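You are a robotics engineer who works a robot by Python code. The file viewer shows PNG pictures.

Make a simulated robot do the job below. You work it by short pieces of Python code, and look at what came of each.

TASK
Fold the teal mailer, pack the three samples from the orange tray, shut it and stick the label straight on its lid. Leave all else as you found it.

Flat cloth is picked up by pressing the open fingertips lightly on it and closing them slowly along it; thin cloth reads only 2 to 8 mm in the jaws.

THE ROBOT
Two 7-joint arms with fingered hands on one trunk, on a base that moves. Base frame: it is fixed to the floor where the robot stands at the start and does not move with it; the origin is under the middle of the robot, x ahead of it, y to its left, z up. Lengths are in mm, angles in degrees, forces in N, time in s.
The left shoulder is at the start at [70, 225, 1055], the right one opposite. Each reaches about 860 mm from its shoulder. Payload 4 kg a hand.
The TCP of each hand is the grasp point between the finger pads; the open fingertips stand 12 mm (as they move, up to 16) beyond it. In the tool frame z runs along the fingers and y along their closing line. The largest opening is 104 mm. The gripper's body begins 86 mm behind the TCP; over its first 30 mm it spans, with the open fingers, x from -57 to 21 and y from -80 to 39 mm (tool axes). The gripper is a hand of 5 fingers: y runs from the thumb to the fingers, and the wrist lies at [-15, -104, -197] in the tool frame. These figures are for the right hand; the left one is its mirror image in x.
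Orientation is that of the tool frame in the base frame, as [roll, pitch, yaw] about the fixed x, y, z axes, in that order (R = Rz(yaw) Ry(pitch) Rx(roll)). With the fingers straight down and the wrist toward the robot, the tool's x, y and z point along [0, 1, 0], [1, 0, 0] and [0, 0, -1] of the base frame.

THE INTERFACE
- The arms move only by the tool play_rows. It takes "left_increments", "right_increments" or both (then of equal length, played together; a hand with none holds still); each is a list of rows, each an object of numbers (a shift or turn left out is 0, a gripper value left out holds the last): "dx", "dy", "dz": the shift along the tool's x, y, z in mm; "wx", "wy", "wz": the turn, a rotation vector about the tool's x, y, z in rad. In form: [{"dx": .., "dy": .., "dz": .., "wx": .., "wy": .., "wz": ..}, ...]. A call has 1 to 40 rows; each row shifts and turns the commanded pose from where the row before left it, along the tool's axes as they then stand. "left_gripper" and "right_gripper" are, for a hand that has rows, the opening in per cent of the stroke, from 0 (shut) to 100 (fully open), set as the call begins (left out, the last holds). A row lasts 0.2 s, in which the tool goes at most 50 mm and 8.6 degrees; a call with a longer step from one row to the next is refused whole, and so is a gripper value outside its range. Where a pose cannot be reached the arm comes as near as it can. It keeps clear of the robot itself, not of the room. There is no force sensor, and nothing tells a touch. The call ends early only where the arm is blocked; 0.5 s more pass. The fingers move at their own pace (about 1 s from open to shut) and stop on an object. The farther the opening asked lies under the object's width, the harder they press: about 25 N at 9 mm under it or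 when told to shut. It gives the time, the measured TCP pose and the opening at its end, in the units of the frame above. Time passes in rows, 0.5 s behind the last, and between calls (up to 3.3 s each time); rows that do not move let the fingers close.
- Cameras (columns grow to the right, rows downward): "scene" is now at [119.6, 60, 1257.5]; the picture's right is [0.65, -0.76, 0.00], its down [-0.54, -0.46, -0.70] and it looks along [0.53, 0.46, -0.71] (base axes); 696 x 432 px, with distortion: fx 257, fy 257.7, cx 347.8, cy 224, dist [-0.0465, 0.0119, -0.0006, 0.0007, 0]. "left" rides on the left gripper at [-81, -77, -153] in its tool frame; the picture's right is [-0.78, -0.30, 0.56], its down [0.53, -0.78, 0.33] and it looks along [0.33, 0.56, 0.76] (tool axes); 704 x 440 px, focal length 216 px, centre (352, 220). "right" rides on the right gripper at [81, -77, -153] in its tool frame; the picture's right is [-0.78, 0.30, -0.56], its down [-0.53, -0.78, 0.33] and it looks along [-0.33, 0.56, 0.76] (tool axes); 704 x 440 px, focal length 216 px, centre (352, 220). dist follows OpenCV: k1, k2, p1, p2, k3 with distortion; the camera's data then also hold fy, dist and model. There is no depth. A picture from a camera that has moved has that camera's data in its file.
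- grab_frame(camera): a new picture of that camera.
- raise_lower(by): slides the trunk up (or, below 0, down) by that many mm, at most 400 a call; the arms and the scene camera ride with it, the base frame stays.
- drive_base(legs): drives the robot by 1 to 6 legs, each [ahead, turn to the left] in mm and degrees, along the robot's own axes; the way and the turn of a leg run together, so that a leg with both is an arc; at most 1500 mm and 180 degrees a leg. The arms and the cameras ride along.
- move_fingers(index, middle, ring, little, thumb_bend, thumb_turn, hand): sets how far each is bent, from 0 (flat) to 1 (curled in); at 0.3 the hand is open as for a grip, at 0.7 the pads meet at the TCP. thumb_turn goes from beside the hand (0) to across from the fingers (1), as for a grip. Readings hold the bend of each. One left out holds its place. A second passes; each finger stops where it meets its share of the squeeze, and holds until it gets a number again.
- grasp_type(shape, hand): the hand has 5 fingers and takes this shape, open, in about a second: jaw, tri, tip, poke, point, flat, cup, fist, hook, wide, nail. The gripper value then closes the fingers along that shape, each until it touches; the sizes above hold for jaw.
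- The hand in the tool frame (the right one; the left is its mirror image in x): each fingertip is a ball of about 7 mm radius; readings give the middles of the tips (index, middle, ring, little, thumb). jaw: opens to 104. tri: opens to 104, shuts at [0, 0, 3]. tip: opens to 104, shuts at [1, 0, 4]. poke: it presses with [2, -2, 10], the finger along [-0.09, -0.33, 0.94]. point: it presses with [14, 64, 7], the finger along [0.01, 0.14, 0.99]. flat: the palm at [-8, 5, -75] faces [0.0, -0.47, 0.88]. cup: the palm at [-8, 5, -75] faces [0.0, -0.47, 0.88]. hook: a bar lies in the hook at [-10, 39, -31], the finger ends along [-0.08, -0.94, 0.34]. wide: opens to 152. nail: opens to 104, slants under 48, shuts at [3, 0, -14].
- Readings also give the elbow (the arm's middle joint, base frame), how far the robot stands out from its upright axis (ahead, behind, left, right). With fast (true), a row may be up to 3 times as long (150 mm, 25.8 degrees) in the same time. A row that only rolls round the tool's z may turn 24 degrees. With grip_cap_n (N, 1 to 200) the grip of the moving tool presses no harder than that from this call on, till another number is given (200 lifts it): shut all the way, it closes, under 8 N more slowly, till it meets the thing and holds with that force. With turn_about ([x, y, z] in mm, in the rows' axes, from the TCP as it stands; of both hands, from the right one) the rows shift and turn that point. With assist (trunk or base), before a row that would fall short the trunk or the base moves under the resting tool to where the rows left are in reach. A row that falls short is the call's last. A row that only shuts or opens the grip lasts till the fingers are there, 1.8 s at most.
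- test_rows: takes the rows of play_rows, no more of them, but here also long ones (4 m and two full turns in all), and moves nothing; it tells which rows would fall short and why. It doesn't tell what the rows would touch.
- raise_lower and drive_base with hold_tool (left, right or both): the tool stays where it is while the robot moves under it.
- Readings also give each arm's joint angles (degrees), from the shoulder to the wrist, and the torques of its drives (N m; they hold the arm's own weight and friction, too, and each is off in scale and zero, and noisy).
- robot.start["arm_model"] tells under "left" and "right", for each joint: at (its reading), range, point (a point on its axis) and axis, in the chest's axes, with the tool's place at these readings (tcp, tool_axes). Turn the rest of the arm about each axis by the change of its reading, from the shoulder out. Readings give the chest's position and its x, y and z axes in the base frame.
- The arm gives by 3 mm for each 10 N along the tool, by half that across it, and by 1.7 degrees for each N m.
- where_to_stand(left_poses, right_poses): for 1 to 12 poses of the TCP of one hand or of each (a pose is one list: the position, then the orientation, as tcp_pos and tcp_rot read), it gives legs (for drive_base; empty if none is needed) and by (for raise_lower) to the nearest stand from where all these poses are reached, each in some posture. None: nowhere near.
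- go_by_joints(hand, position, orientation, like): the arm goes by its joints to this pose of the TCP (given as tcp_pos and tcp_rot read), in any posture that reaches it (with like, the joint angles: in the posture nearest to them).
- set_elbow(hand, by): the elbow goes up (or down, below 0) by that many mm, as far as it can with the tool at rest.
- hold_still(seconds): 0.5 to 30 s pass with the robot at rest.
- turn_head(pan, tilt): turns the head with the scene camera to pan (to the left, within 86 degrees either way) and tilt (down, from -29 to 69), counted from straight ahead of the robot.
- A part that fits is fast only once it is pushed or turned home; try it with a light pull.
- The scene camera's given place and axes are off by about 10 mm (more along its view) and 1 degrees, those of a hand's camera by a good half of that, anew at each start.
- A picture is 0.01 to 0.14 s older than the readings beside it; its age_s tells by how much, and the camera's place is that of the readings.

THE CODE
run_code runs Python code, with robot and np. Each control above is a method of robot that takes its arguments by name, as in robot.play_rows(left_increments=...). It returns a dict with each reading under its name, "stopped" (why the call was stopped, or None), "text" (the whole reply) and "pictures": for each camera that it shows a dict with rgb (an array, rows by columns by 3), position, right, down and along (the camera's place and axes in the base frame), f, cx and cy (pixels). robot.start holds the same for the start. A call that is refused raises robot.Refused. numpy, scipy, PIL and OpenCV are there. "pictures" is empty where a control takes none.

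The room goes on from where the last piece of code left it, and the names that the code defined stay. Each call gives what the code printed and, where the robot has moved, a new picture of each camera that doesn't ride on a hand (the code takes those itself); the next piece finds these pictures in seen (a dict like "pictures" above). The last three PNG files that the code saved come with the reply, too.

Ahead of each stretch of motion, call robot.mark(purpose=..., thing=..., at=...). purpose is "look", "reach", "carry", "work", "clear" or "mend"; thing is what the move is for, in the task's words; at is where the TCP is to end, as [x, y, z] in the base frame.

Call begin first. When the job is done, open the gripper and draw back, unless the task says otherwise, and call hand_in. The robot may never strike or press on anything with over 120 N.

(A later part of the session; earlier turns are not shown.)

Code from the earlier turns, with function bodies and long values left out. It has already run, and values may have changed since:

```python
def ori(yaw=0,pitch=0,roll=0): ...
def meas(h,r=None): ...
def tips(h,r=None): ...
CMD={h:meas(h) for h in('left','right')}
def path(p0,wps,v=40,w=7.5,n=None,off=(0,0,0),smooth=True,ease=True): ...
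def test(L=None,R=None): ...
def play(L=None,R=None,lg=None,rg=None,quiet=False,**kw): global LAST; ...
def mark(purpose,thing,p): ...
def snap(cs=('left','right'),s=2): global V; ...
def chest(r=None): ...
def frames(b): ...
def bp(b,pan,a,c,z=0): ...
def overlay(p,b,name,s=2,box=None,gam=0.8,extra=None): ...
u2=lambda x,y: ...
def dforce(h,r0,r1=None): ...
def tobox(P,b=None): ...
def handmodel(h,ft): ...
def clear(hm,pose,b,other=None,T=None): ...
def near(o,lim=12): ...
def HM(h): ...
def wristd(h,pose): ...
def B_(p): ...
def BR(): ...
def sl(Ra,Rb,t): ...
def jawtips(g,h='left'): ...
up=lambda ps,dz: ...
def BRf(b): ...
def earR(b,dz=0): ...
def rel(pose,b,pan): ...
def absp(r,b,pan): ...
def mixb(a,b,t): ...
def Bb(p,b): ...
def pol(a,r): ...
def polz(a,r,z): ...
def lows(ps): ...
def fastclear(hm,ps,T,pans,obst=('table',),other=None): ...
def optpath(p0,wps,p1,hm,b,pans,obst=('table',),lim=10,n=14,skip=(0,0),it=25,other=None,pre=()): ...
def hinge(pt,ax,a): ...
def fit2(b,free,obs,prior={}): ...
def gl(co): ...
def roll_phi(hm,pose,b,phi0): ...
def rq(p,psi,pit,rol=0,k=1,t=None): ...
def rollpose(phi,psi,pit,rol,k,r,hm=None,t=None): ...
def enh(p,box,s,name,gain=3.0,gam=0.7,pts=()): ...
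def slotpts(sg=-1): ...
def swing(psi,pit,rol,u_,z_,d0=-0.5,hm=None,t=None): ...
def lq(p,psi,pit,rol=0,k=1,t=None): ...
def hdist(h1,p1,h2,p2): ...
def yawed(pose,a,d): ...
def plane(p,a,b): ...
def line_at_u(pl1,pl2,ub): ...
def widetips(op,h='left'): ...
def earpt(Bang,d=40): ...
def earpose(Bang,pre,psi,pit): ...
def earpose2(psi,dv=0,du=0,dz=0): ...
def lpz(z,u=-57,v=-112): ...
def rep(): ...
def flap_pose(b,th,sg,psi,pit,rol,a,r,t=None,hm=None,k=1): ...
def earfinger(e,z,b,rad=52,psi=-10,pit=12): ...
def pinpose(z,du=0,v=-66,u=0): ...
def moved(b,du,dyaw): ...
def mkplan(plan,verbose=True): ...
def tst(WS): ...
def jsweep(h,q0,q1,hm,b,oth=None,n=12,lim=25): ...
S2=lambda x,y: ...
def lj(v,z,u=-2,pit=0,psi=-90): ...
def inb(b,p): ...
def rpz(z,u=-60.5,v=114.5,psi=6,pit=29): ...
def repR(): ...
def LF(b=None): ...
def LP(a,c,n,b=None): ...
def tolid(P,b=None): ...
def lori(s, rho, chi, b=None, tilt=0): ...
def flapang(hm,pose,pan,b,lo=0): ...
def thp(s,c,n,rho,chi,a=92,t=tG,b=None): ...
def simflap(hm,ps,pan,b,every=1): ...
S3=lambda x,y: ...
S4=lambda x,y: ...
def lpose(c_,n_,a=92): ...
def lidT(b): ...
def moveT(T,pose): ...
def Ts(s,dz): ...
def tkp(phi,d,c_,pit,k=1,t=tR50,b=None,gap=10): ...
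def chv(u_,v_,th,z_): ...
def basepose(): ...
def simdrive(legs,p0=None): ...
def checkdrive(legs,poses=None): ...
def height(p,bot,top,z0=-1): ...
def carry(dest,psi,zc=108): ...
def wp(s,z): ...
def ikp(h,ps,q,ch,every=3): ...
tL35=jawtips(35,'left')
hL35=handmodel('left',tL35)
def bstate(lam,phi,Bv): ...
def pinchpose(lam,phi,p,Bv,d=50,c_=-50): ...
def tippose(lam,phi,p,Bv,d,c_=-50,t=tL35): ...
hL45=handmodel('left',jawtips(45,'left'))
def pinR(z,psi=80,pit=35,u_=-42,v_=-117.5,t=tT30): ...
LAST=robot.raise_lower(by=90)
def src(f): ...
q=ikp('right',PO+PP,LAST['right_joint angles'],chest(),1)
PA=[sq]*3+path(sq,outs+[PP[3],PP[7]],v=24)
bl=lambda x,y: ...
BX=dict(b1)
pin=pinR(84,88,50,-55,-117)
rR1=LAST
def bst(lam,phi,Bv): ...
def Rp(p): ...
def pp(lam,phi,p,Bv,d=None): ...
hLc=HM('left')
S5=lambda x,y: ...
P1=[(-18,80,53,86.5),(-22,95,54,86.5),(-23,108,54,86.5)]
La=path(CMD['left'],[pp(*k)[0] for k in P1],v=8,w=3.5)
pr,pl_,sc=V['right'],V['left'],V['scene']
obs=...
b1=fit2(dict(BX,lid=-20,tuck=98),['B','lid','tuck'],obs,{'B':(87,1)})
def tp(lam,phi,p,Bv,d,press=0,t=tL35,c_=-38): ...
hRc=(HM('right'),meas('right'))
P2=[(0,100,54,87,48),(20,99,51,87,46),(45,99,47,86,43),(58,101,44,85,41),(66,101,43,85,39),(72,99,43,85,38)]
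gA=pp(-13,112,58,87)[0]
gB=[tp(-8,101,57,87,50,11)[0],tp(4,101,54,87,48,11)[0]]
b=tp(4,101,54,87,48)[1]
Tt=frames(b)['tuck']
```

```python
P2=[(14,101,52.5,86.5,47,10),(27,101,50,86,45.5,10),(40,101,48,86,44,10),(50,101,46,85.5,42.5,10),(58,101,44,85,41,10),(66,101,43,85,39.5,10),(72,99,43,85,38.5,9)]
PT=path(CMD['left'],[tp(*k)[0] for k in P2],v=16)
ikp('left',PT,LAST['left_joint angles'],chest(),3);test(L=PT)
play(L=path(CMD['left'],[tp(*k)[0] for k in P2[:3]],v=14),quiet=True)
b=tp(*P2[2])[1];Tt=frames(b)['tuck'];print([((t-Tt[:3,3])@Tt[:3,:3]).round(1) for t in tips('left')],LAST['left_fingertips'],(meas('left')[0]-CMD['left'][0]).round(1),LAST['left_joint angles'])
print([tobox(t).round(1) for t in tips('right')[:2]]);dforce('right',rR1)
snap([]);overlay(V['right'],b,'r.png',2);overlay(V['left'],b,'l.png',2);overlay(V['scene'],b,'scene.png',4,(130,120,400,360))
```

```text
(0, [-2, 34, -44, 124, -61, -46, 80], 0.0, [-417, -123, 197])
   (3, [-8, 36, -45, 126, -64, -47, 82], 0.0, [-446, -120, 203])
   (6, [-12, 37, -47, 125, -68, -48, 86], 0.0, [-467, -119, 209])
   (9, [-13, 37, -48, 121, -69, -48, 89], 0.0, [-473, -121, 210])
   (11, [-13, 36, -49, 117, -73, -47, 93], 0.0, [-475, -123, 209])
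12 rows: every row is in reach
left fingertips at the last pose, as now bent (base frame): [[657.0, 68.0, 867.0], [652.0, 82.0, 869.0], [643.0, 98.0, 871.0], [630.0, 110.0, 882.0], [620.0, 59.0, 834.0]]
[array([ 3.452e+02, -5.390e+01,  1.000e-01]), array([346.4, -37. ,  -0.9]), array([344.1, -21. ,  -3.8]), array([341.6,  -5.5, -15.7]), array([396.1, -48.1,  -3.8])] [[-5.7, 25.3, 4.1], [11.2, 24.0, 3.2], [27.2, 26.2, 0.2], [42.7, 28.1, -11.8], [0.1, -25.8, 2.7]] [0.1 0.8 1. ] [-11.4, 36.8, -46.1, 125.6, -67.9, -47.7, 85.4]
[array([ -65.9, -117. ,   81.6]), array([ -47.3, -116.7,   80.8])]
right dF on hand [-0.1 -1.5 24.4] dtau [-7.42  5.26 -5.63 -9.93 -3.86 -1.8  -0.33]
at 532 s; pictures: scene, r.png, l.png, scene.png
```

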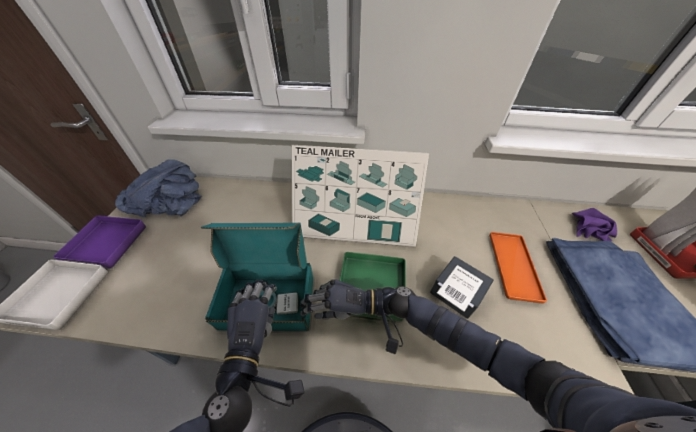

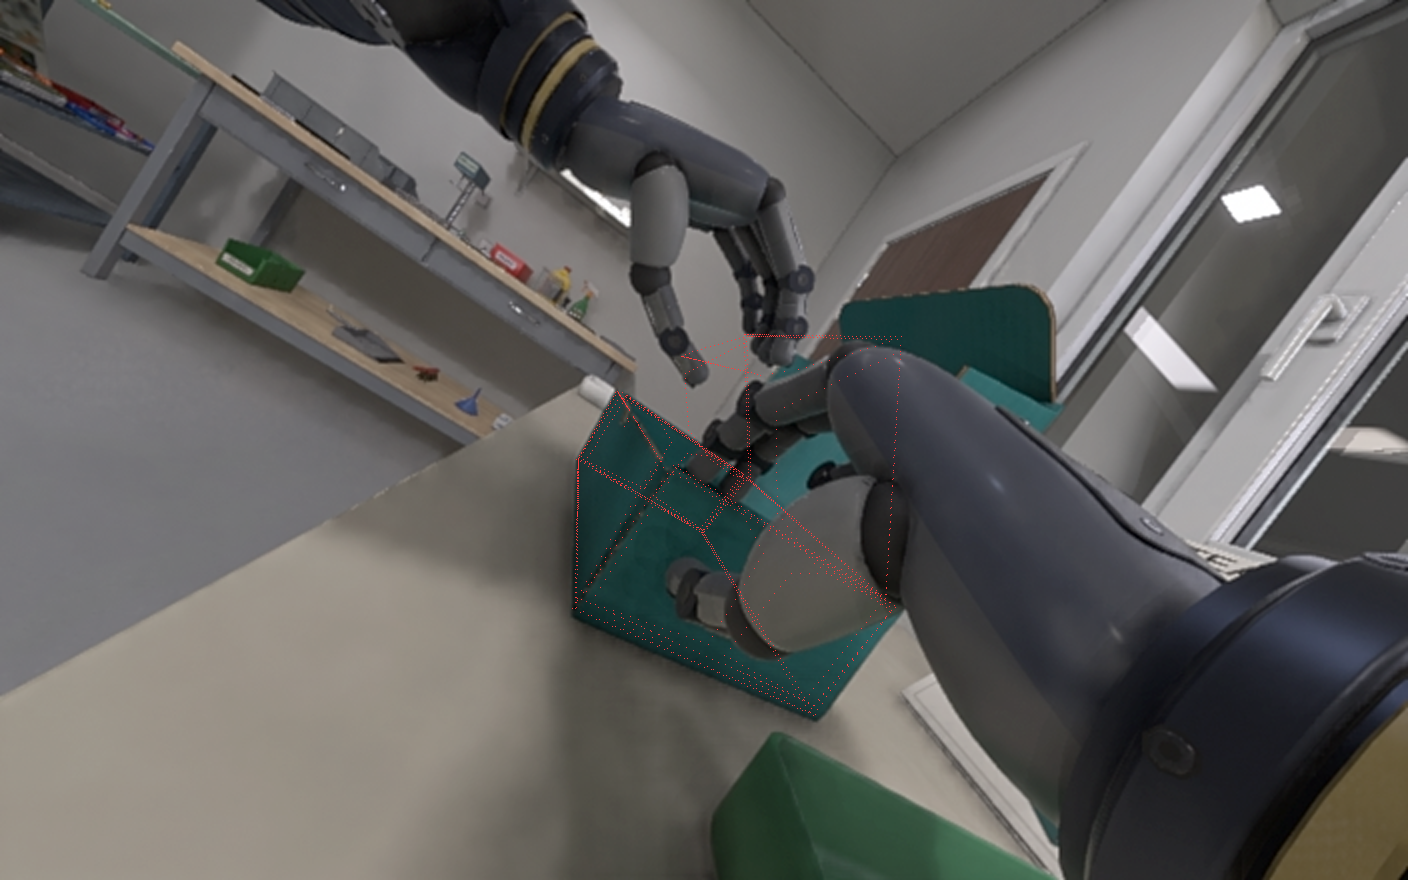

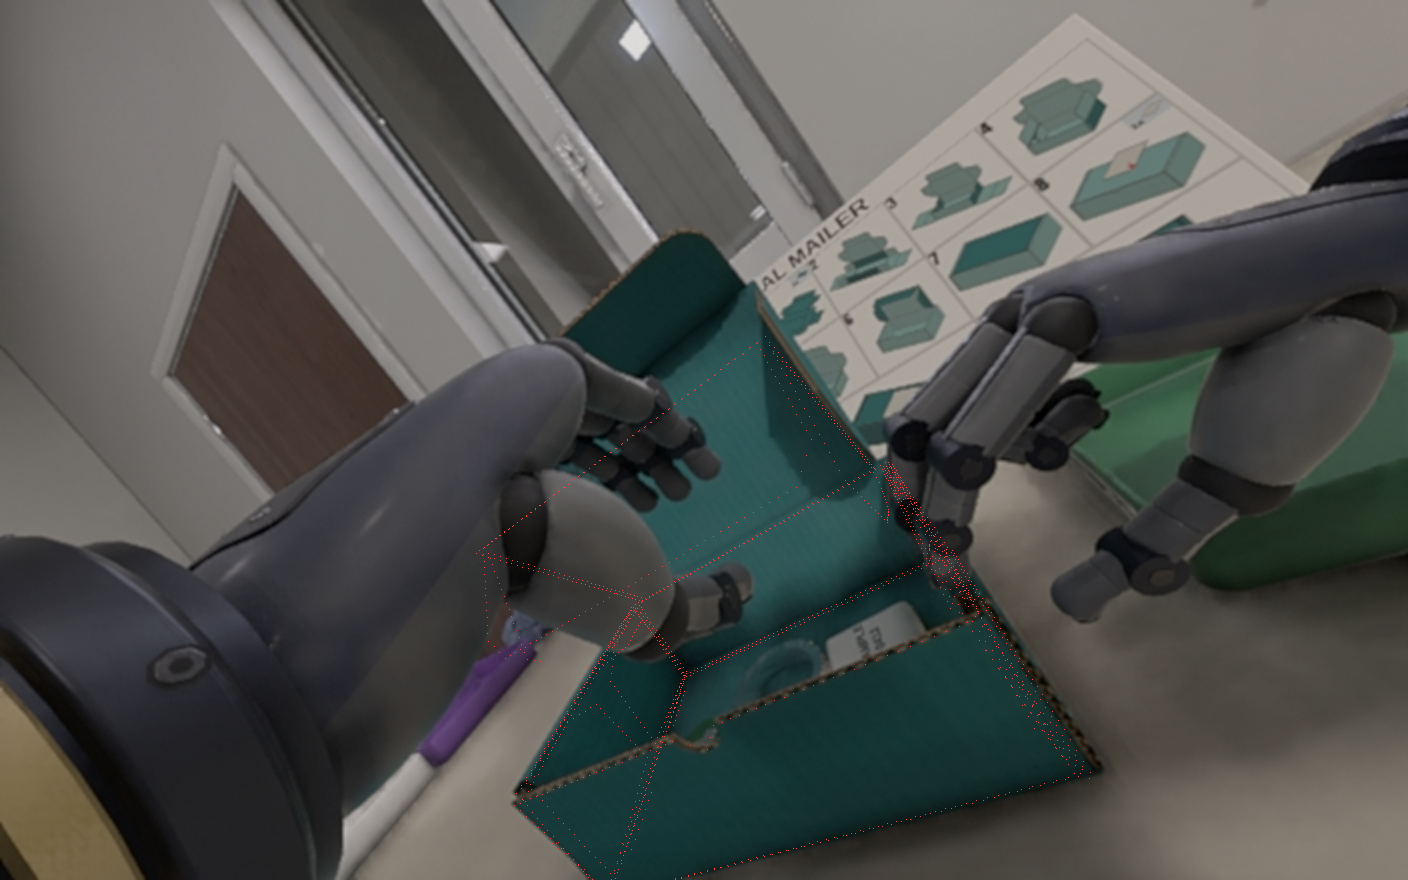

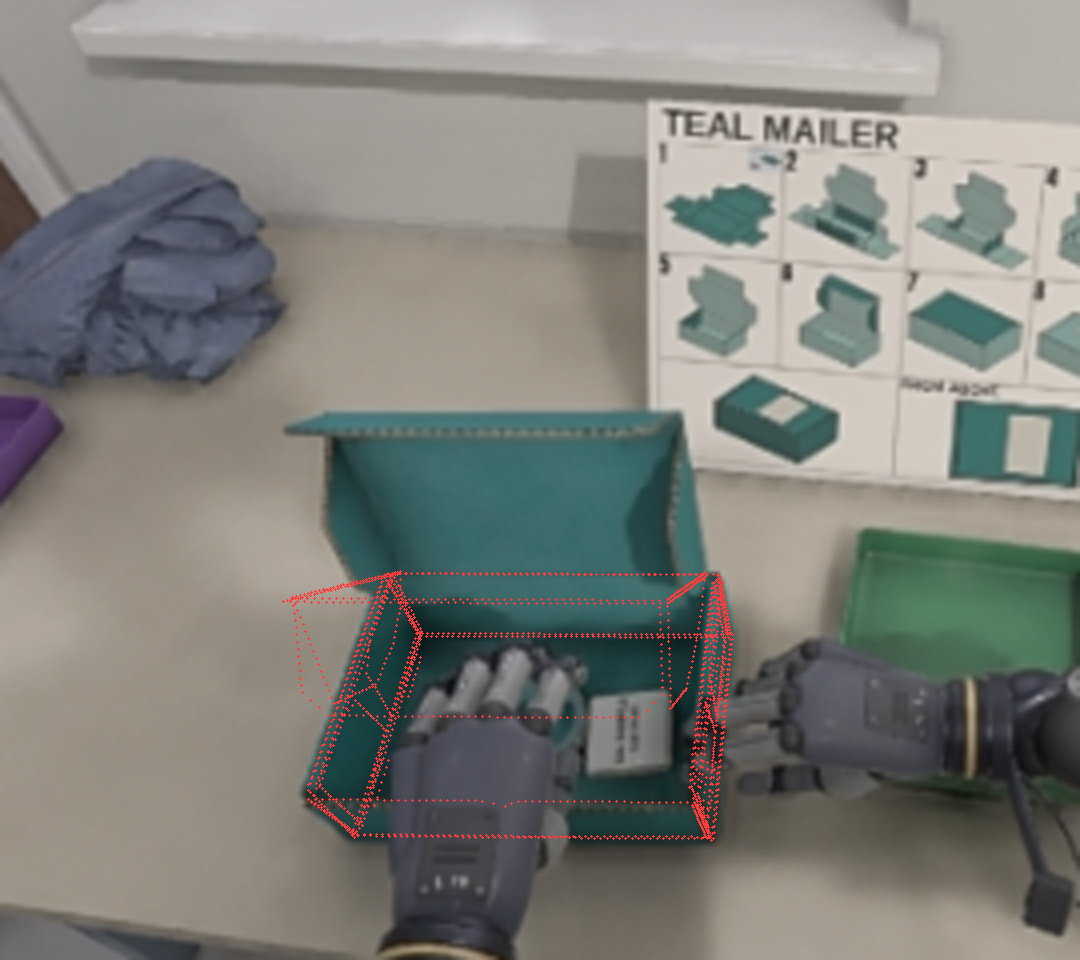

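```python
pr,pl_,sc=V['right'],V['left'],V['scene']
obs=[(pr,'lid',302,-109,-1.5,u2(1060,404)),(pr,'dR',271,-176,-1.5,u2(964,368)),(pr,'tuck',372,-90,-1.5,u2(1030,285)),(pr,'tuck',372,90,-1.5,u2(848,301)),(pr,'dL',271,176,-1.5,u2(802,355)),
(pl_,'tuck',372,-90,-1.5,bl(*u2(668,235))),(pl_,'lid',302,-109,-1.5,bl(*u2(755,283))),
(sc,'lid',302,-109,-1.5,S5(681,412)),(sc,'lid',302,109,-1.5,S5(328,413)),(sc,'tuck',372,90,-1.5,S5(298,431)),(sc,'dL',218,176,-1.5,S5(350,582)),(sc,'dL',271,176,-1.5,S5(325,531)),(sc,'dR',218,-176,-1.5,S5(687,598)),(sc,'dR',271,-176,-1.5,S5(670,512))]
b1=fit2(dict(BX,lid=-3,tuck=62),['B','lid','tuck','dL','dR'],obs,{'B':(87,1)});print('lam',b1['lid']+b1['B']-90)
overlay(pr,b1,'r.png',2);overlay(pl_,b1,'l.png',2);overlay(sc,b1,'scene.png',4,(130,120,400,360))
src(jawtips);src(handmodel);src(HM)
```

```text
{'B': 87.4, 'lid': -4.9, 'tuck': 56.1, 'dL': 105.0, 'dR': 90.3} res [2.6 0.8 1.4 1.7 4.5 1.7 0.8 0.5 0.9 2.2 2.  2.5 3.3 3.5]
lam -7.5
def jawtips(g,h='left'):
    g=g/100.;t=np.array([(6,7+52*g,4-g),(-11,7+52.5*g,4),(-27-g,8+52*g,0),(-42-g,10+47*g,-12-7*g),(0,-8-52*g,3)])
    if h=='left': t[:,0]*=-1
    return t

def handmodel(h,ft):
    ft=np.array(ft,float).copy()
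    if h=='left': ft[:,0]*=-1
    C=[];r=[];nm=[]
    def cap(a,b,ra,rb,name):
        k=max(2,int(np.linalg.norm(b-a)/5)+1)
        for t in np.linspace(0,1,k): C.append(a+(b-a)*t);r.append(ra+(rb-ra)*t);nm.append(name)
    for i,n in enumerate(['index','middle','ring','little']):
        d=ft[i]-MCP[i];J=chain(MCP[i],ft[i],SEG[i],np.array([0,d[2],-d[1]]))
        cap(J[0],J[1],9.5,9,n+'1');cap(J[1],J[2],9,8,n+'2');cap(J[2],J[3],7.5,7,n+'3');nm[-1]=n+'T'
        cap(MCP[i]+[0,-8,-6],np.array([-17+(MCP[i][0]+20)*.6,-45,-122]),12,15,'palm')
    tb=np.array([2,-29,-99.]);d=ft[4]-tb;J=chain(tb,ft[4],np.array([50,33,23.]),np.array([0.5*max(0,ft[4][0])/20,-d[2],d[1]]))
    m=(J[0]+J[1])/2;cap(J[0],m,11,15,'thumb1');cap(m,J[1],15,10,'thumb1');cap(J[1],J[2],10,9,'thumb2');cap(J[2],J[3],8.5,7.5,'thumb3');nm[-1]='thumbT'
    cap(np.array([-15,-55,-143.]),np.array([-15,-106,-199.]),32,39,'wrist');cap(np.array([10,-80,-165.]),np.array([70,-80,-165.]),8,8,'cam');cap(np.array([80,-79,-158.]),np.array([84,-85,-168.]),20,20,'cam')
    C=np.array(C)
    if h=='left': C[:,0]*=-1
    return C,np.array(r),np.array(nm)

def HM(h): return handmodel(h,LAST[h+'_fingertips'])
at 532 s; pictures: r.png, l.png, scene.png
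```

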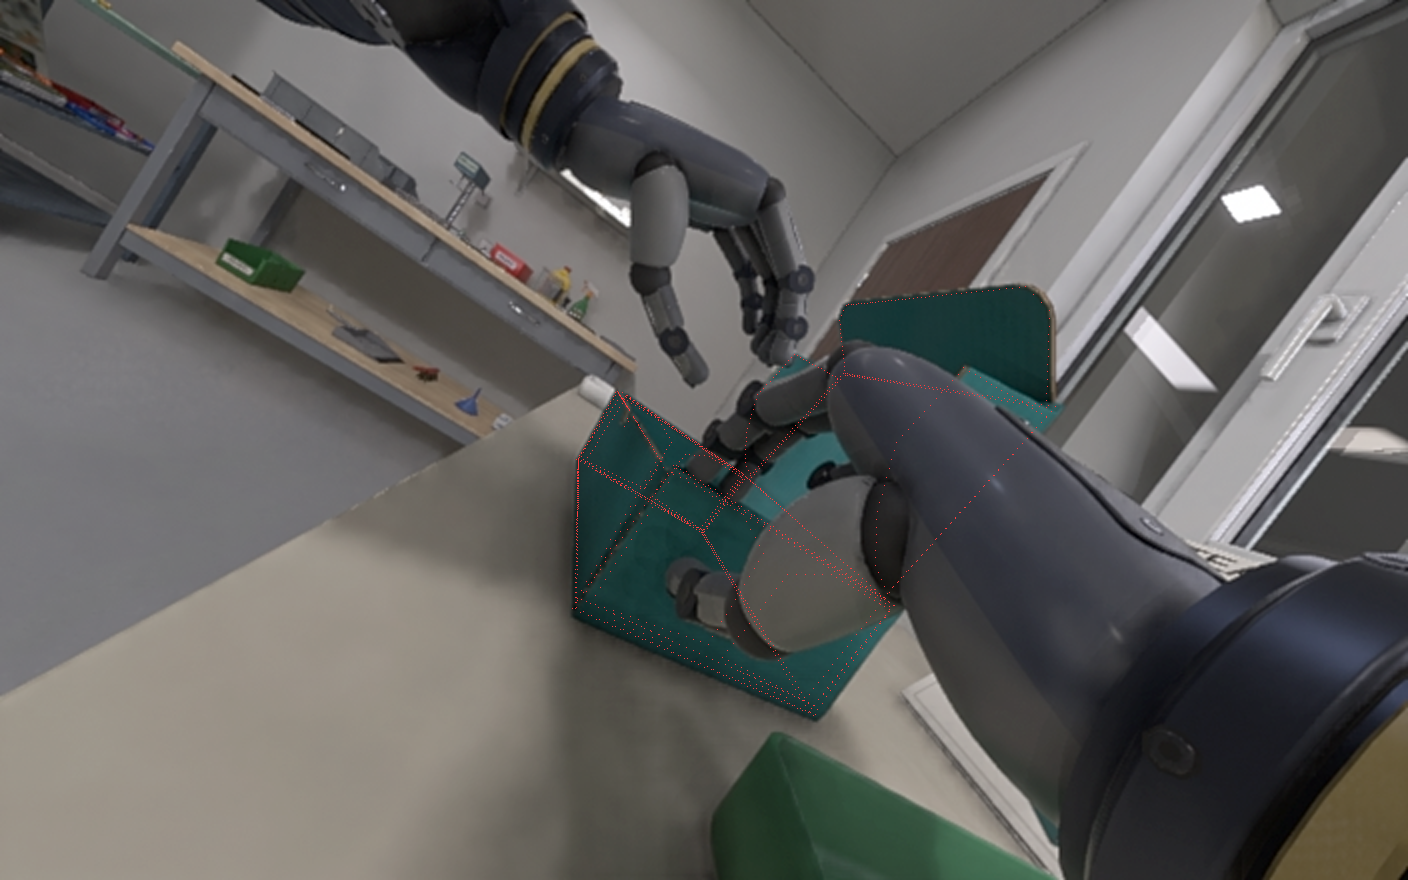

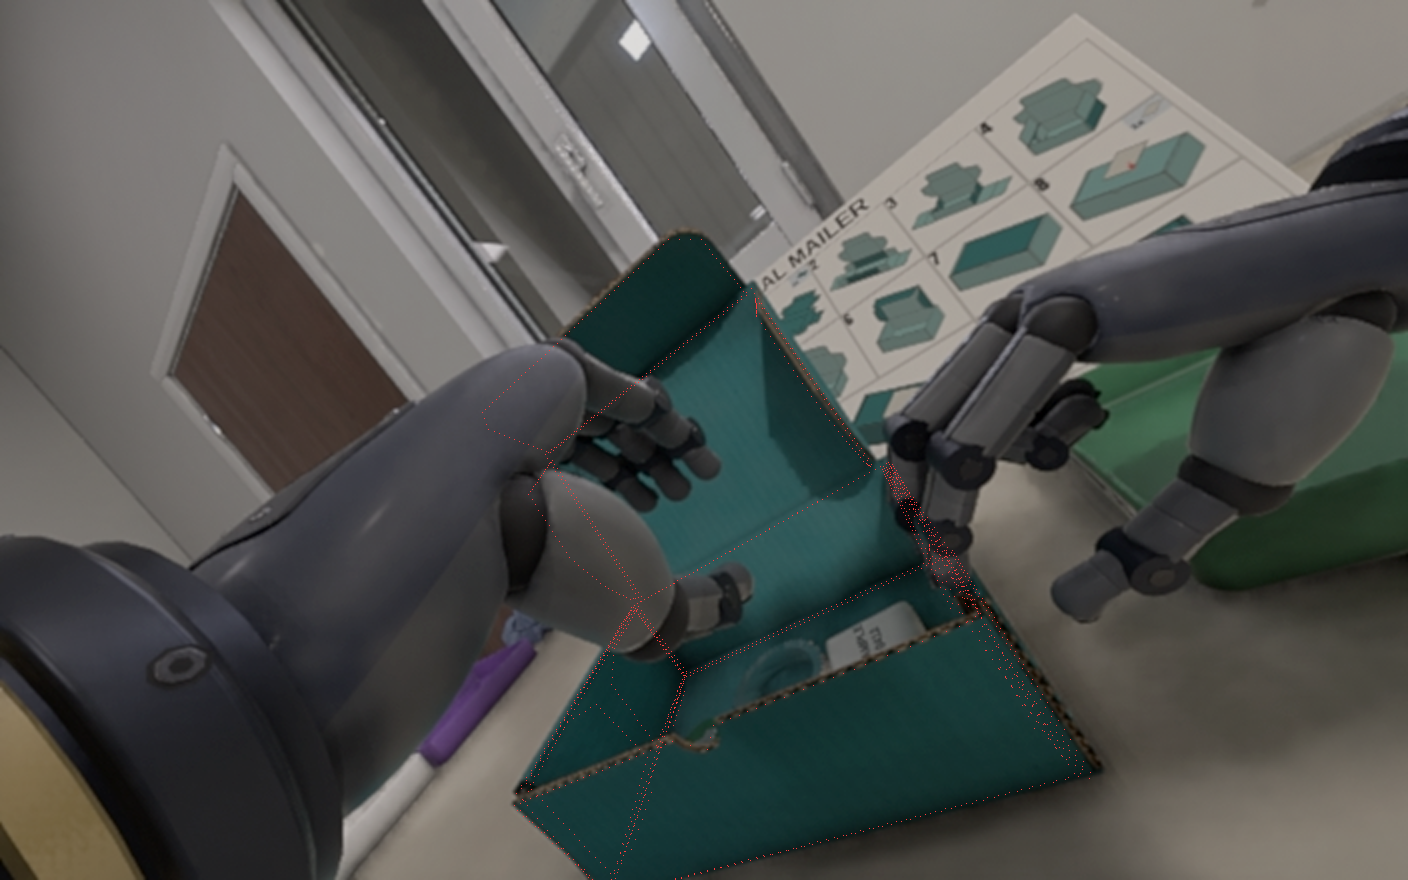

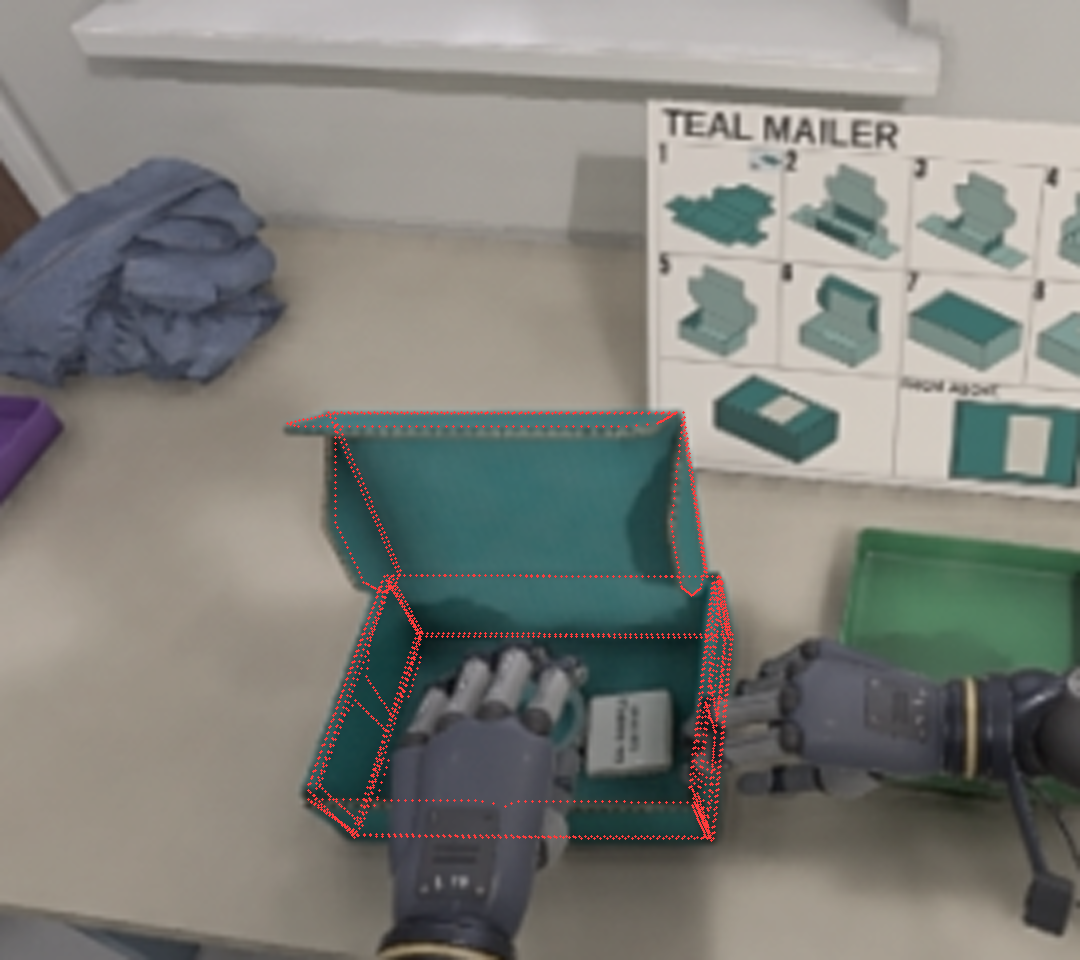

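```python
BX.update(B=87.4,lid=-4.9,tuck=57.,dL=103.,dR=91.)
def cg(lam,s,p,g,Bv=87,c_=-34,press=0):
    b=bst(lam,57,Bv);t=jawtips(g,'left');R_=BR()@ori(0,p)
    return (LP(149-s,c_,-10+press,b)-R_@t[1],R_),b
def thumbphi(g,pose,b,lo=57):
    hm=handmodel('left',jawtips(g,'left'));fa=flapang(hm,pose,'tuck',b,lo);return fa
hRc=(HM('right'),meas('right'))
steps=[(-9,20,2,100),(5,22,2,100),(20,26,0,100),(35,32,-3,100),(45,38,-5,100),(53,42,-6,100),(55,44,-4,78),(56,45,6,64),(57,45,15,53),(64,45,22,53),(71,45,29,53)]
lo=57;poses=[]
for k in steps:
    g,b=cg(*k);hm=handmodel('left',jawtips(k[3],'left'));fa=flapang(hm,g,'tuck',b,lo);lo=fa[0];b=dict(b,tuck=lo);poses.append(g)
    print(k,'phi',fa,'tcp',tobox(g[0]).round(),'thumb',tobox(g[0]+g[1]@jawtips(k[3],'left')[4]).round(),'tip',tobox(bp(b,'tuck',372,0,-3)).round(),'wd',round(wristd('left',g)),{k_:v for k_,v in near(clear(hm,g,b,hRc),15).items() if k_!='tuck'})
top=(B_((30,-45,305)),poses[0][1])
PA=path(CMD['left'],[(B_((-50,-47,250)),sl(CMD['left'][1],top[1],.5)),top,(poses[0][0]+BR()@np.array([8,0,50.]),poses[0][1]),(poses[0][0]+BR()@np.array([4,0,0.]),poses[0][1])],v=35)
hO=handmodel('left',jawtips(100,'left'))
for g in PA: print(tobox(g[0]).round(),near(clear(hO,g,BX,hRc),25))
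q=ikp('left',PA,LAST['left_joint angles'],chest(),3);q=ikp('left',path(PA[-1],poses,v=15),q,chest(),2)
```

```text
Traceback (most recent call last):
  File "code367", line 12, in <module>
    g,b=cg(*k);hm=handmodel('left',jawtips(k[3],'left'));fa=flapang(hm,g,'tuck',b,lo);lo=fa[0];b=dict(b,tuck=lo);poses.append(g)
                                                                                         ~~^^^
TypeError: 'NoneType' object is not subscriptable
at 532 s; pictures: none, as the robot has not moved
```

```python
def sub(hm,keys):
    m=np.array([any(n.startswith(k) for k in keys) for n in hm[2]]);return hm[0][m],hm[1][m],hm[2][m]
def simcg(steps):
    lo=57;poses=[]
    for k in steps:
        g,b=cg(*k);hm=handmodel('left',jawtips(k[3],'left'));fa=flapang(sub(hm,['thumb','palm']),g,'tuck',b,lo);lo=fa[0];b=dict(b,tuck=lo);poses.append(g)
        print(k,'phi',fa,'tcp',tobox(g[0]).round(),'thumb',tobox(g[0]+g[1]@jawtips(k[3],'left')[4]).round(),'tip',tobox(bp(b,'tuck',372,0,-3)).round(),'wd',round(wristd('left',g)),near(clear(sub(hm,['index','middle','ring','little','palm','cam','wrist']),g,b,hRc),12),near(clear(sub(hm,['thumb']),g,b,hRc),12))
    return poses
poses=simcg(steps)
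top=(B_((30,-45,305)),poses[0][1])
PA=path(CMD['left'],[(B_((-50,-47,250)),sl(CMD['left'][1],top[1],.5)),top,(poses[0][0]+BR()@np.array([8,0,50.]),poses[0][1]),(poses[0][0]+BR()@np.array([4,0,0.]),poses[0][1])],v=35)
hO=handmodel('left',jawtips(100,'left'))
for g in PA: print(tobox(g[0]).round(),near(clear(hO,g,BX,hRc),25))
q=ikp('left',PA,LAST['left_joint angles'],chest(),3);q=ikp('left',path(PA[-1],poses,v=15),q,chest(),2)
```

```text
(-9, 20, 2, 100) phi (np.float64(57.0), 'palm', [226.0, 2.0, -22.0], 8.7) tcp [ 49. -45. 203.] thumb [-10. -45. 198.] tip [ 53.   0. 270.] wd 378 {'lid': (-9.3, 'index2'), 'tuck': (-9.7, 'index2')} {}
(5, 22, 2, 100) phi (np.float64(57.0), 'thumb1', [250.0, -46.0, 2.0], 16.7) tcp [ 18. -45. 204.] thumb [-42. -45. 199.] tip [  6.   0. 258.] wd 347 {'lid': (-7.4, 'index2'), 'tuck': (-7.3, 'index2')} {}
(20, 26, 0, 100) phi (np.float64(57.0), 'thumb2', [241.0, -46.0, -4.0], 11.2) tcp [-13. -45. 197.] thumb [-73. -45. 194.] tip [-38.   0. 232.] wd 325 {'lid': (-0.9, 'index2'), 'tuck': (-0.9, 'index2')} {'tuck': (11.2, 'thumb2')}
(35, 32, -3, 100) phi (np.float64(57.0), 'thumb2', [235.0, -45.0, -12.0], 8.5) tcp [-39. -45. 183.] thumb [-99. -45. 183.] tip [-75.   0. 196.] wd 313 {'lid': (-0.0, 'middleT'), 'tuck': (8.5, 'index2')} {'tuck': (8.5, 'thumb2')}
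(45, 38, -5, 100) phi (np.float64(57.0), 'thumbT', [235.0, -45.0, -10.0], 9.3) tcp [-51. -45. 169.] thumb [-111.  -45.  171.] tip [-94.   0. 167.] wd 312 {'lid': (-0.0, 'middleT')} {'tuck': (9.3, 'thumbT')}
(53, 42, -6, 100) phi (np.float64(57.0), 'thumbT', [226.0, -45.0, -24.0], 14.7) tcp [-59. -45. 156.] thumb [-119.  -45.  160.] tip [-105.    0.  142.] wd 312 {'lid': (0.0, 'middleT')} {}
(55, 44, -4, 78) phi (np.float64(57.0), 'thumbT', [204.0, -45.0, -12.0], 1.9) tcp [-48. -45. 149.] thumb [-97. -45. 150.] tip [-107.    0.  136.] wd 318 {'lid': (-0.0, 'middleT')} {'tuck': (1.9, 'thumbT')}
(56, 45, 6, 64) phi (np.float64(79.0), 'thumbT', [195.0, -45.0, -11.0], 0.8) tcp [-42. -45. 140.] thumb [-82. -45. 133.] tip [-94.   0. 110.] wd 307 {'lid': (-0.0, 'middleT')} {'tuck': (0.8, 'thumbT')}
(57, 45, 15, 53) phi (np.float64(99.0), 'thumbT', [191.0, -45.0, -11.0], 0.6) tcp [-37. -45. 134.] thumb [-70. -45. 121.] tip [-74.   0.  93.] wd 304 {'lid': (0.0, 'middleT')} {'tuck': (0.6, 'thumbT')}
(64, 45, 22, 53) phi (np.float64(99.0), 'thumbT', [191.0, -45.0, -11.0], 0.6) tcp [-43. -45. 119.] thumb [-75. -45. 103.] tip [-75.   0.  74.] wd 308 {'lid': (0.0, 'middleT')} {'tuck': (0.6, 'thumbT')}
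(71, 45, 29, 53) phi (np.float64(99.0), 'thumbT', [191.0, -45.0, -11.0], 0.6) tcp [-47. -45. 103.] thumb [-77. -45.  84.] tip [-74.   0.  55.] wd 323 {'lid': (0.0, 'middleT')} {'F': (2.7, 'thumbT'), 'tuck': (0.6, 'thumbT')}
[-60. -49. 158.] {}
[-58. -49. 192.] {}
[-54. -48. 225.] {}
[-49. -47. 253.] {}
[-29. -46. 277.] {'tuck': (18.9, 'middleT')}
[  0. -45. 295.] {}
[ 28. -45. 305.] {}
[ 49. -45. 283.] {}
[ 57. -45. 250.] {'lid': (22.8, 'middleT'), 'tuck': (22.6, 'middleT')}
[ 56. -45. 216.] {'lid': (3.0, 'index2'), 'tuck': (3.0, 'index2')}
[ 53. -45. 203.] {'lid': (-4.5, 'index2'), 'tuck': (-4.5, 'index2')}
   (0, [-9, 37, -46, 131, -56, -51, 75], 0.0, [-456, -114, 210])
   (3, [15, 30, -38, 144, -5, -89, 43], 14.0, [-328, -116, 203])
   (6, [48, 24, -37, 122, 30, -109, 43], 0.0, [-180, -113, 286])
   (9, [46, 31, -49, 114, 28, -90, 48], 0.0, [-207, -87, 286])
   (10, [45, 32, -52, 114, 27, -88, 50], 0.0, [-212, -82, 287])
   (0, [46, 34, -53, 116, 28, -88, 52], 0.0, [-215, -75, 291])
   (2, [47, 37, -56, 122, 29, -89, 57], 0.0, [-225, -60, 301])
   (4, [48, 40, -60, 126, 31, -90, 61], 0.0, [-233, -48, 310])
   (6, [49, 43, -65, 129, 32, -90, 65], 0.0, [-239, -39, 319])
   (8, [49, 44, -69, 129, 33, -89, 68], 0.0, [-245, -34, 322])
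   (10, [47, 45, -73, 129, 24, -83, 70], 0.0, [-254, -32, 317])
   (12, [39, 47, -76, 131, 0, -77, 76], 0.0, [-285, -31, 298])
   (14, [27, 48, -77, 128, -27, -71, 84], 0.0, [-327, -39, 271])
   (15, [24, 47, -77, 127, -32, -69, 85], 0.0, [-337, -43, 265])
at 532 s; pictures: none, as the robot has not moved
```

```python
Rq=lambda p:BR()@ori(0,p)
top=(B_((45,-45,303)),Rq(3))
PA1=path(CMD['left'],[(B_((-32,-47,170)),Rq(28)),(B_((-18,-46,215)),Rq(12)),(B_((-10,-45,275)),Rq(4)),(B_((12,-45,300)),Rq(3)),top],v=36)
PA2=path(top,[(B_((61,-45,280)),Rq(2)),(B_((62,-45,235)),Rq(2)),(B_((58,-45,206)),Rq(2))],v=25)
for g in PA1: print(tobox(g[0]).round(),round(wristd('left',g)),near(clear(hL35,g,BX,hRc),25))
for g in PA2: print(tobox(g[0]).round(),round(wristd('left',g)),near(clear(hO,g,BX,hRc),25),near(clear(hL45,g,BX,hRc),25))
q=ikp('left',PA1+PA2,LAST['left_joint angles'],chest(),2)
test(L=PA1+PA2+path(PA2[-1],poses[1:],v=25))
```

```text
[-53. -49. 142.] 317 {}
[-43. -48. 153.] 299 {}
[-34. -47. 166.] 286 {}
[-27. -47. 182.] 280 {}
[-21. -46. 202.] 281 {'tuck': (24.2, 'middle1')}
[-16. -46. 229.] 288 {'tuck': (10.6, 'middle1')}
[-13. -45. 263.] 296 {'tuck': (12.6, 'middle2')}
[  1. -45. 293.] 315 {'tuck': (21.2, 'middleT')}
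[ 32. -45. 303.] 348 {}
[ 45. -45. 303.] 361 {}
[ 54. -45. 294.] 371 {} {'tuck': (23.1, 'thumbT')}
[ 61. -45. 276.] 380 {} {'tuck': (7.6, 'thumbT')}
[ 62. -45. 255.] 382 {} {'lid': (21.8, 'middleT'), 'tuck': (9.5, 'middleT')}
[ 62. -45. 235.] 384 {'lid': (15.7, 'indexT'), 'tuck': (15.7, 'indexT')} {'lid': (2.7, 'middleT'), 'tuck': (-6.0, 'middleT')}
[ 60. -45. 214.] 385 {'lid': (5.1, 'index2'), 'tuck': (5.1, 'index2')} {'lid': (-8.5, 'middle3'), 'tuck': (-8.5, 'index2')}
[ 58. -45. 206.] 385 {'lid': (0.7, 'index2'), 'tuck': (0.7, 'index2')} {'lid': (-8.0, 'middle3'), 'tuck': (-7.7, 'index2')}
   (0, [-9, 37, -46, 128, -56, -50, 76], 0.0, [-452, -116, 207])
   (2, [4, 36, -44, 134, -23, -65, 55], 0.0, [-392, -105, 205])
   (4, [19, 31, -40, 135, 2, -86, 45], 0.0, [-314, -109, 212])
   (6, [37, 28, -38, 132, 23, -105, 45], 0.0, [-229, -104, 252])
   (8, [53, 30, -44, 122, 35, -104, 49], 0.0, [-181, -84, 316])
   (10, [59, 33, -52, 117, 39, -96, 53], 0.0, [-176, -68, 345])
   (12, [60, 35, -59, 114, 38, -89, 56], 0.0, [-184, -60, 347])
   (14, [58, 37, -65, 113, 35, -83, 59], 0.0, [-195, -55, 340])
   (15, [58, 37, -66, 113, 34, -82, 59], 0.0, [-197, -53, 341])
28 rows: every row is in reach
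left fingertips at the last pose, as now bent (base frame): [[693.0, 87.0, 898.0], [685.0, 103.0, 897.0], [679.0, 117.0, 902.0], [669.0, 130.0, 913.0], [649.0, 75.0, 874.0]]
at 532 s; pictures: scene
```

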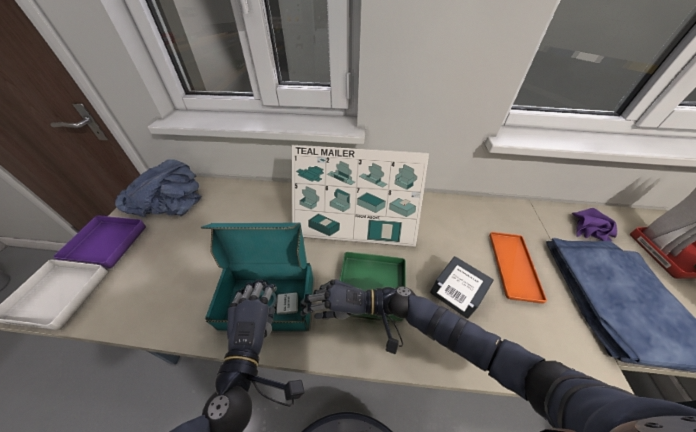

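```python
PA1=path(CMD['left'],[(B_((-36,-47,170)),Rq(28)),(B_((-25,-46,215)),Rq(12)),(B_((-18,-45,275)),Rq(4)),(B_((8,-45,303)),Rq(3)),(B_((40,-45,306)),Rq(3))],v=36)
PA2=path(PA1[-1],[(B_((60,-45,285)),Rq(2)),(B_((63,-45,240)),Rq(2)),(B_((57,-45,208)),Rq(2))],v=22)
PB=path(PA2[-1],poses[1:3],v=17)
mark('mend','teal mailer: take the lid from behind after the tuck flap slipped',PA2[-1][0])
play(L=PA1,quiet=True)
play(L=PA2,lg=100,grip_cap_n=200,quiet=True)
mark('work','teal mailer: shut the lid',poses[-1][0])
play(L=PB,quiet=True)
b=cg(*steps[2])[1];print([tolid(t,b).round(1) for t in tips('left')],LAST['left_fingertips'],(meas('left')[0]-CMD['left'][0]).round(1),LAST['left_joint angles'])
print([tobox(t).round(1) for t in tips('right')[:2]]);dforce('right',rR1)
snap([]);overlay(V['right'],b,'r.png',2);overlay(V['left'],b,'l.png',2);overlay(V['scene'],b,'scene.png',4,(130,120,400,360))
```

```text
[array([125.2, -52.2,  -8.2]), array([122.8, -35.3,  -9.2]), array([126.1, -19.6, -11.3]), array([146.9,  -3.4, -15.5]), array([165.8, -47.2, 101.9])] [[-5.7, 56.9, 3.0], [11.2, 58.8, 5.0], [26.9, 59.7, 1.3], [43.2, 56.8, -19.7], [0.0, -60.4, 1.7]] [ 0.3 -1.8  0.1] [32.1, 30.1, -42.4, 126.9, 21.1, -98.1, 46.3]
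[array([ -66. , -116.7,   80.2]), array([ -47.6, -116.6,   80.7])]
right dF on hand [-1.2 -1.3 24.2] dtau [-7.19  5.56 -4.92 -9.73 -3.85 -2.06 -0.37]
at 541 s; pictures: scene, r.png, l.png, scene.png
```

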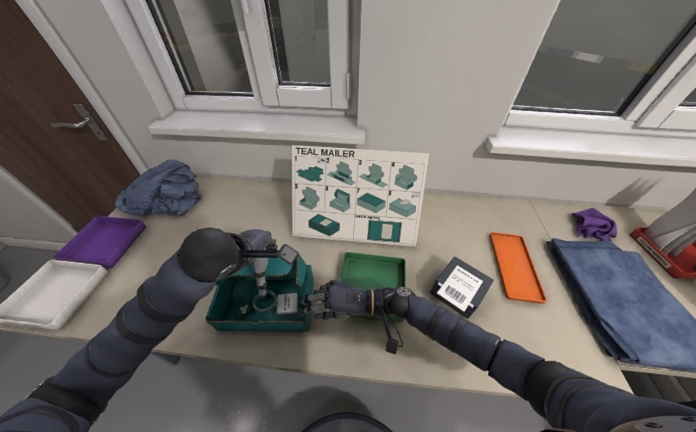

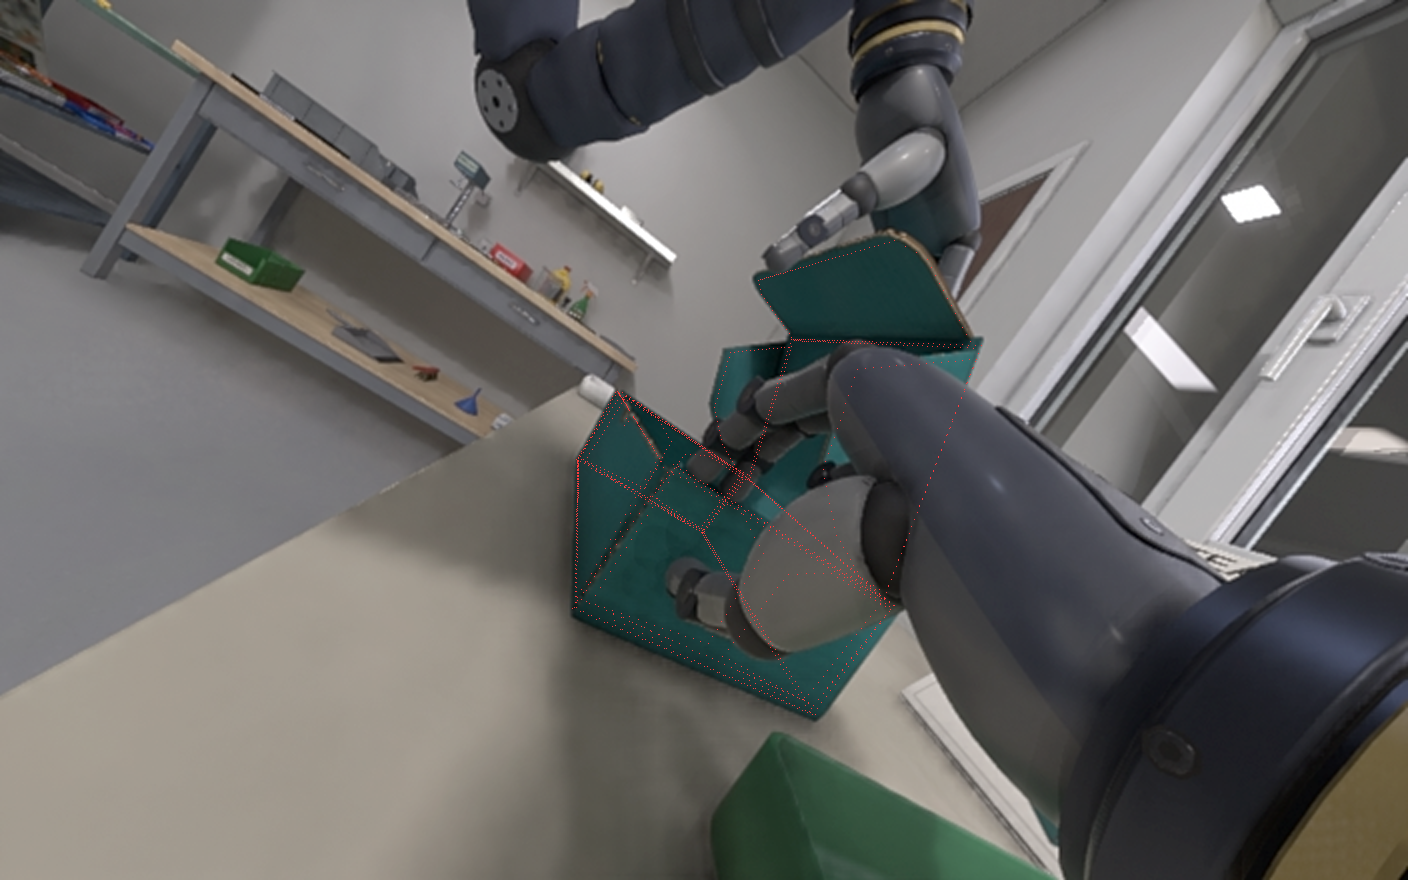

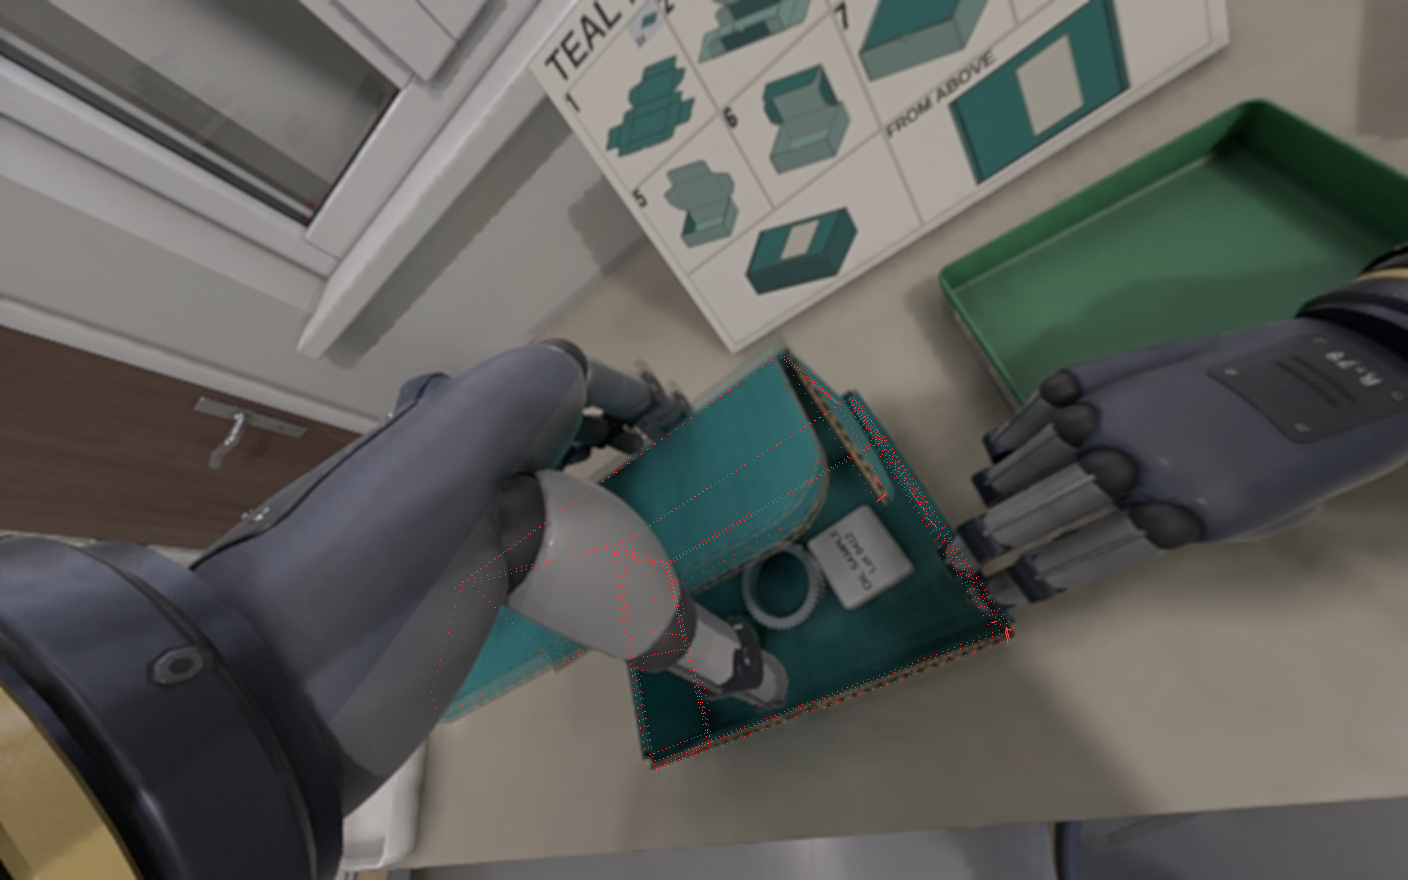

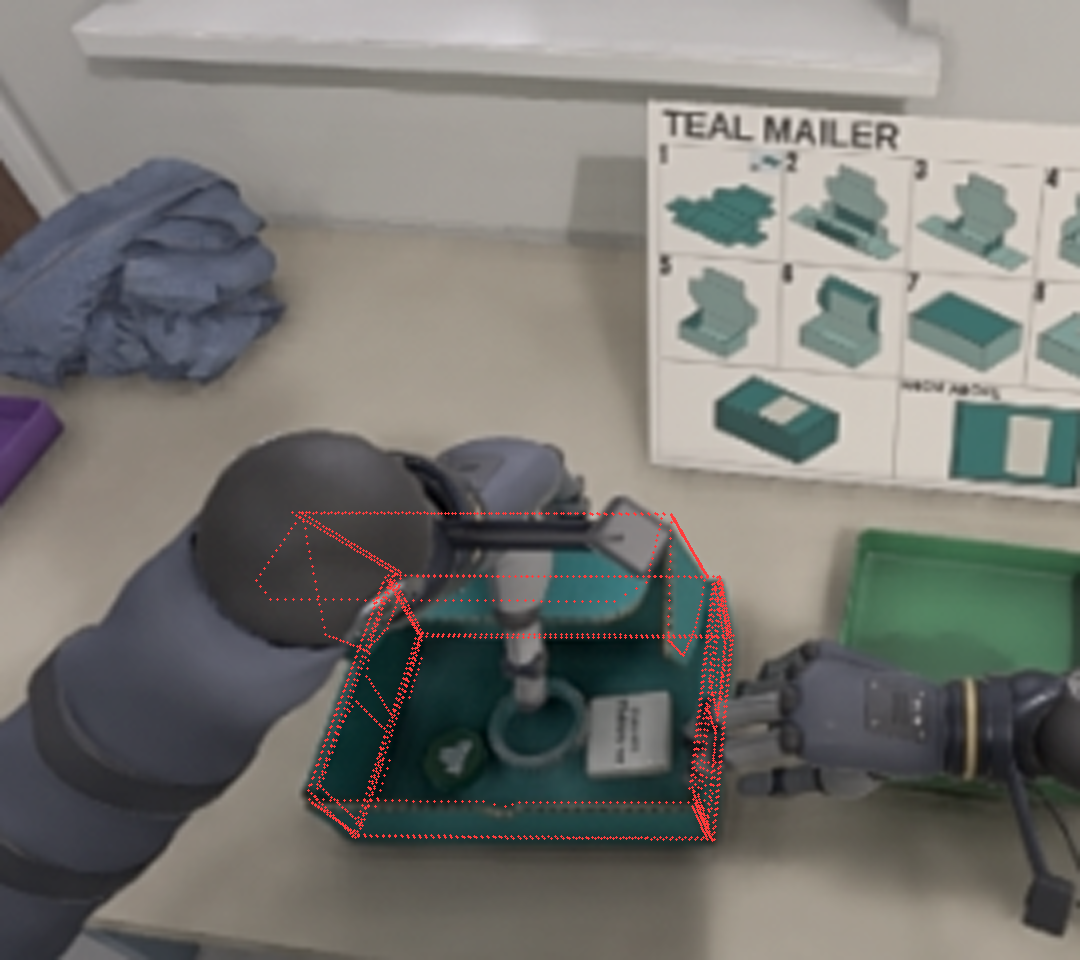

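```python
play(L=path(CMD['left'],poses[3:6],v=13),quiet=True)
b=cg(*steps[5])[1];print([tolid(t,b).round(1) for t in tips('left')],LAST['left_fingertips'],(meas('left')[0]-CMD['left'][0]).round(1),LAST['left_joint angles'])
print([tobox(t).round(1) for t in tips('right')[:2]]);dforce('right',rR1)
snap([]);overlay(V['right'],b,'r.png',2);overlay(V['left'],b,'l.png',2);overlay(V['scene'],b,'scene.png',4,(130,120,400,360))
```

```text
[array([117.1, -49.7,  -4. ]), array([107.1, -32.5, -10.2]), array([108.3, -16.8, -13.9]), array([121.7,  -0.6, -30.4]), array([210.8, -43.5,  48.8])] [[-6.0, 47.1, 5.1], [11.2, 58.8, 5.0], [26.9, 59.7, 1.3], [43.2, 56.8, -19.7], [0.0, -60.4, 1.7]] [0.6 1.4 0.9] [26.4, 33.0, -44.2, 129.5, 22.1, -98.4, 48.3]
[array([ -66.1, -116.6,   80.2]), array([ -47.7, -116.6,   80.7])]
right dF on hand [-0.8 -0.7 23.6] dtau [-7.28  5.65 -4.97 -9.54 -3.74 -1.94 -0.35]
at 548 s; pictures: scene, r.png, l.png, scene.png
```

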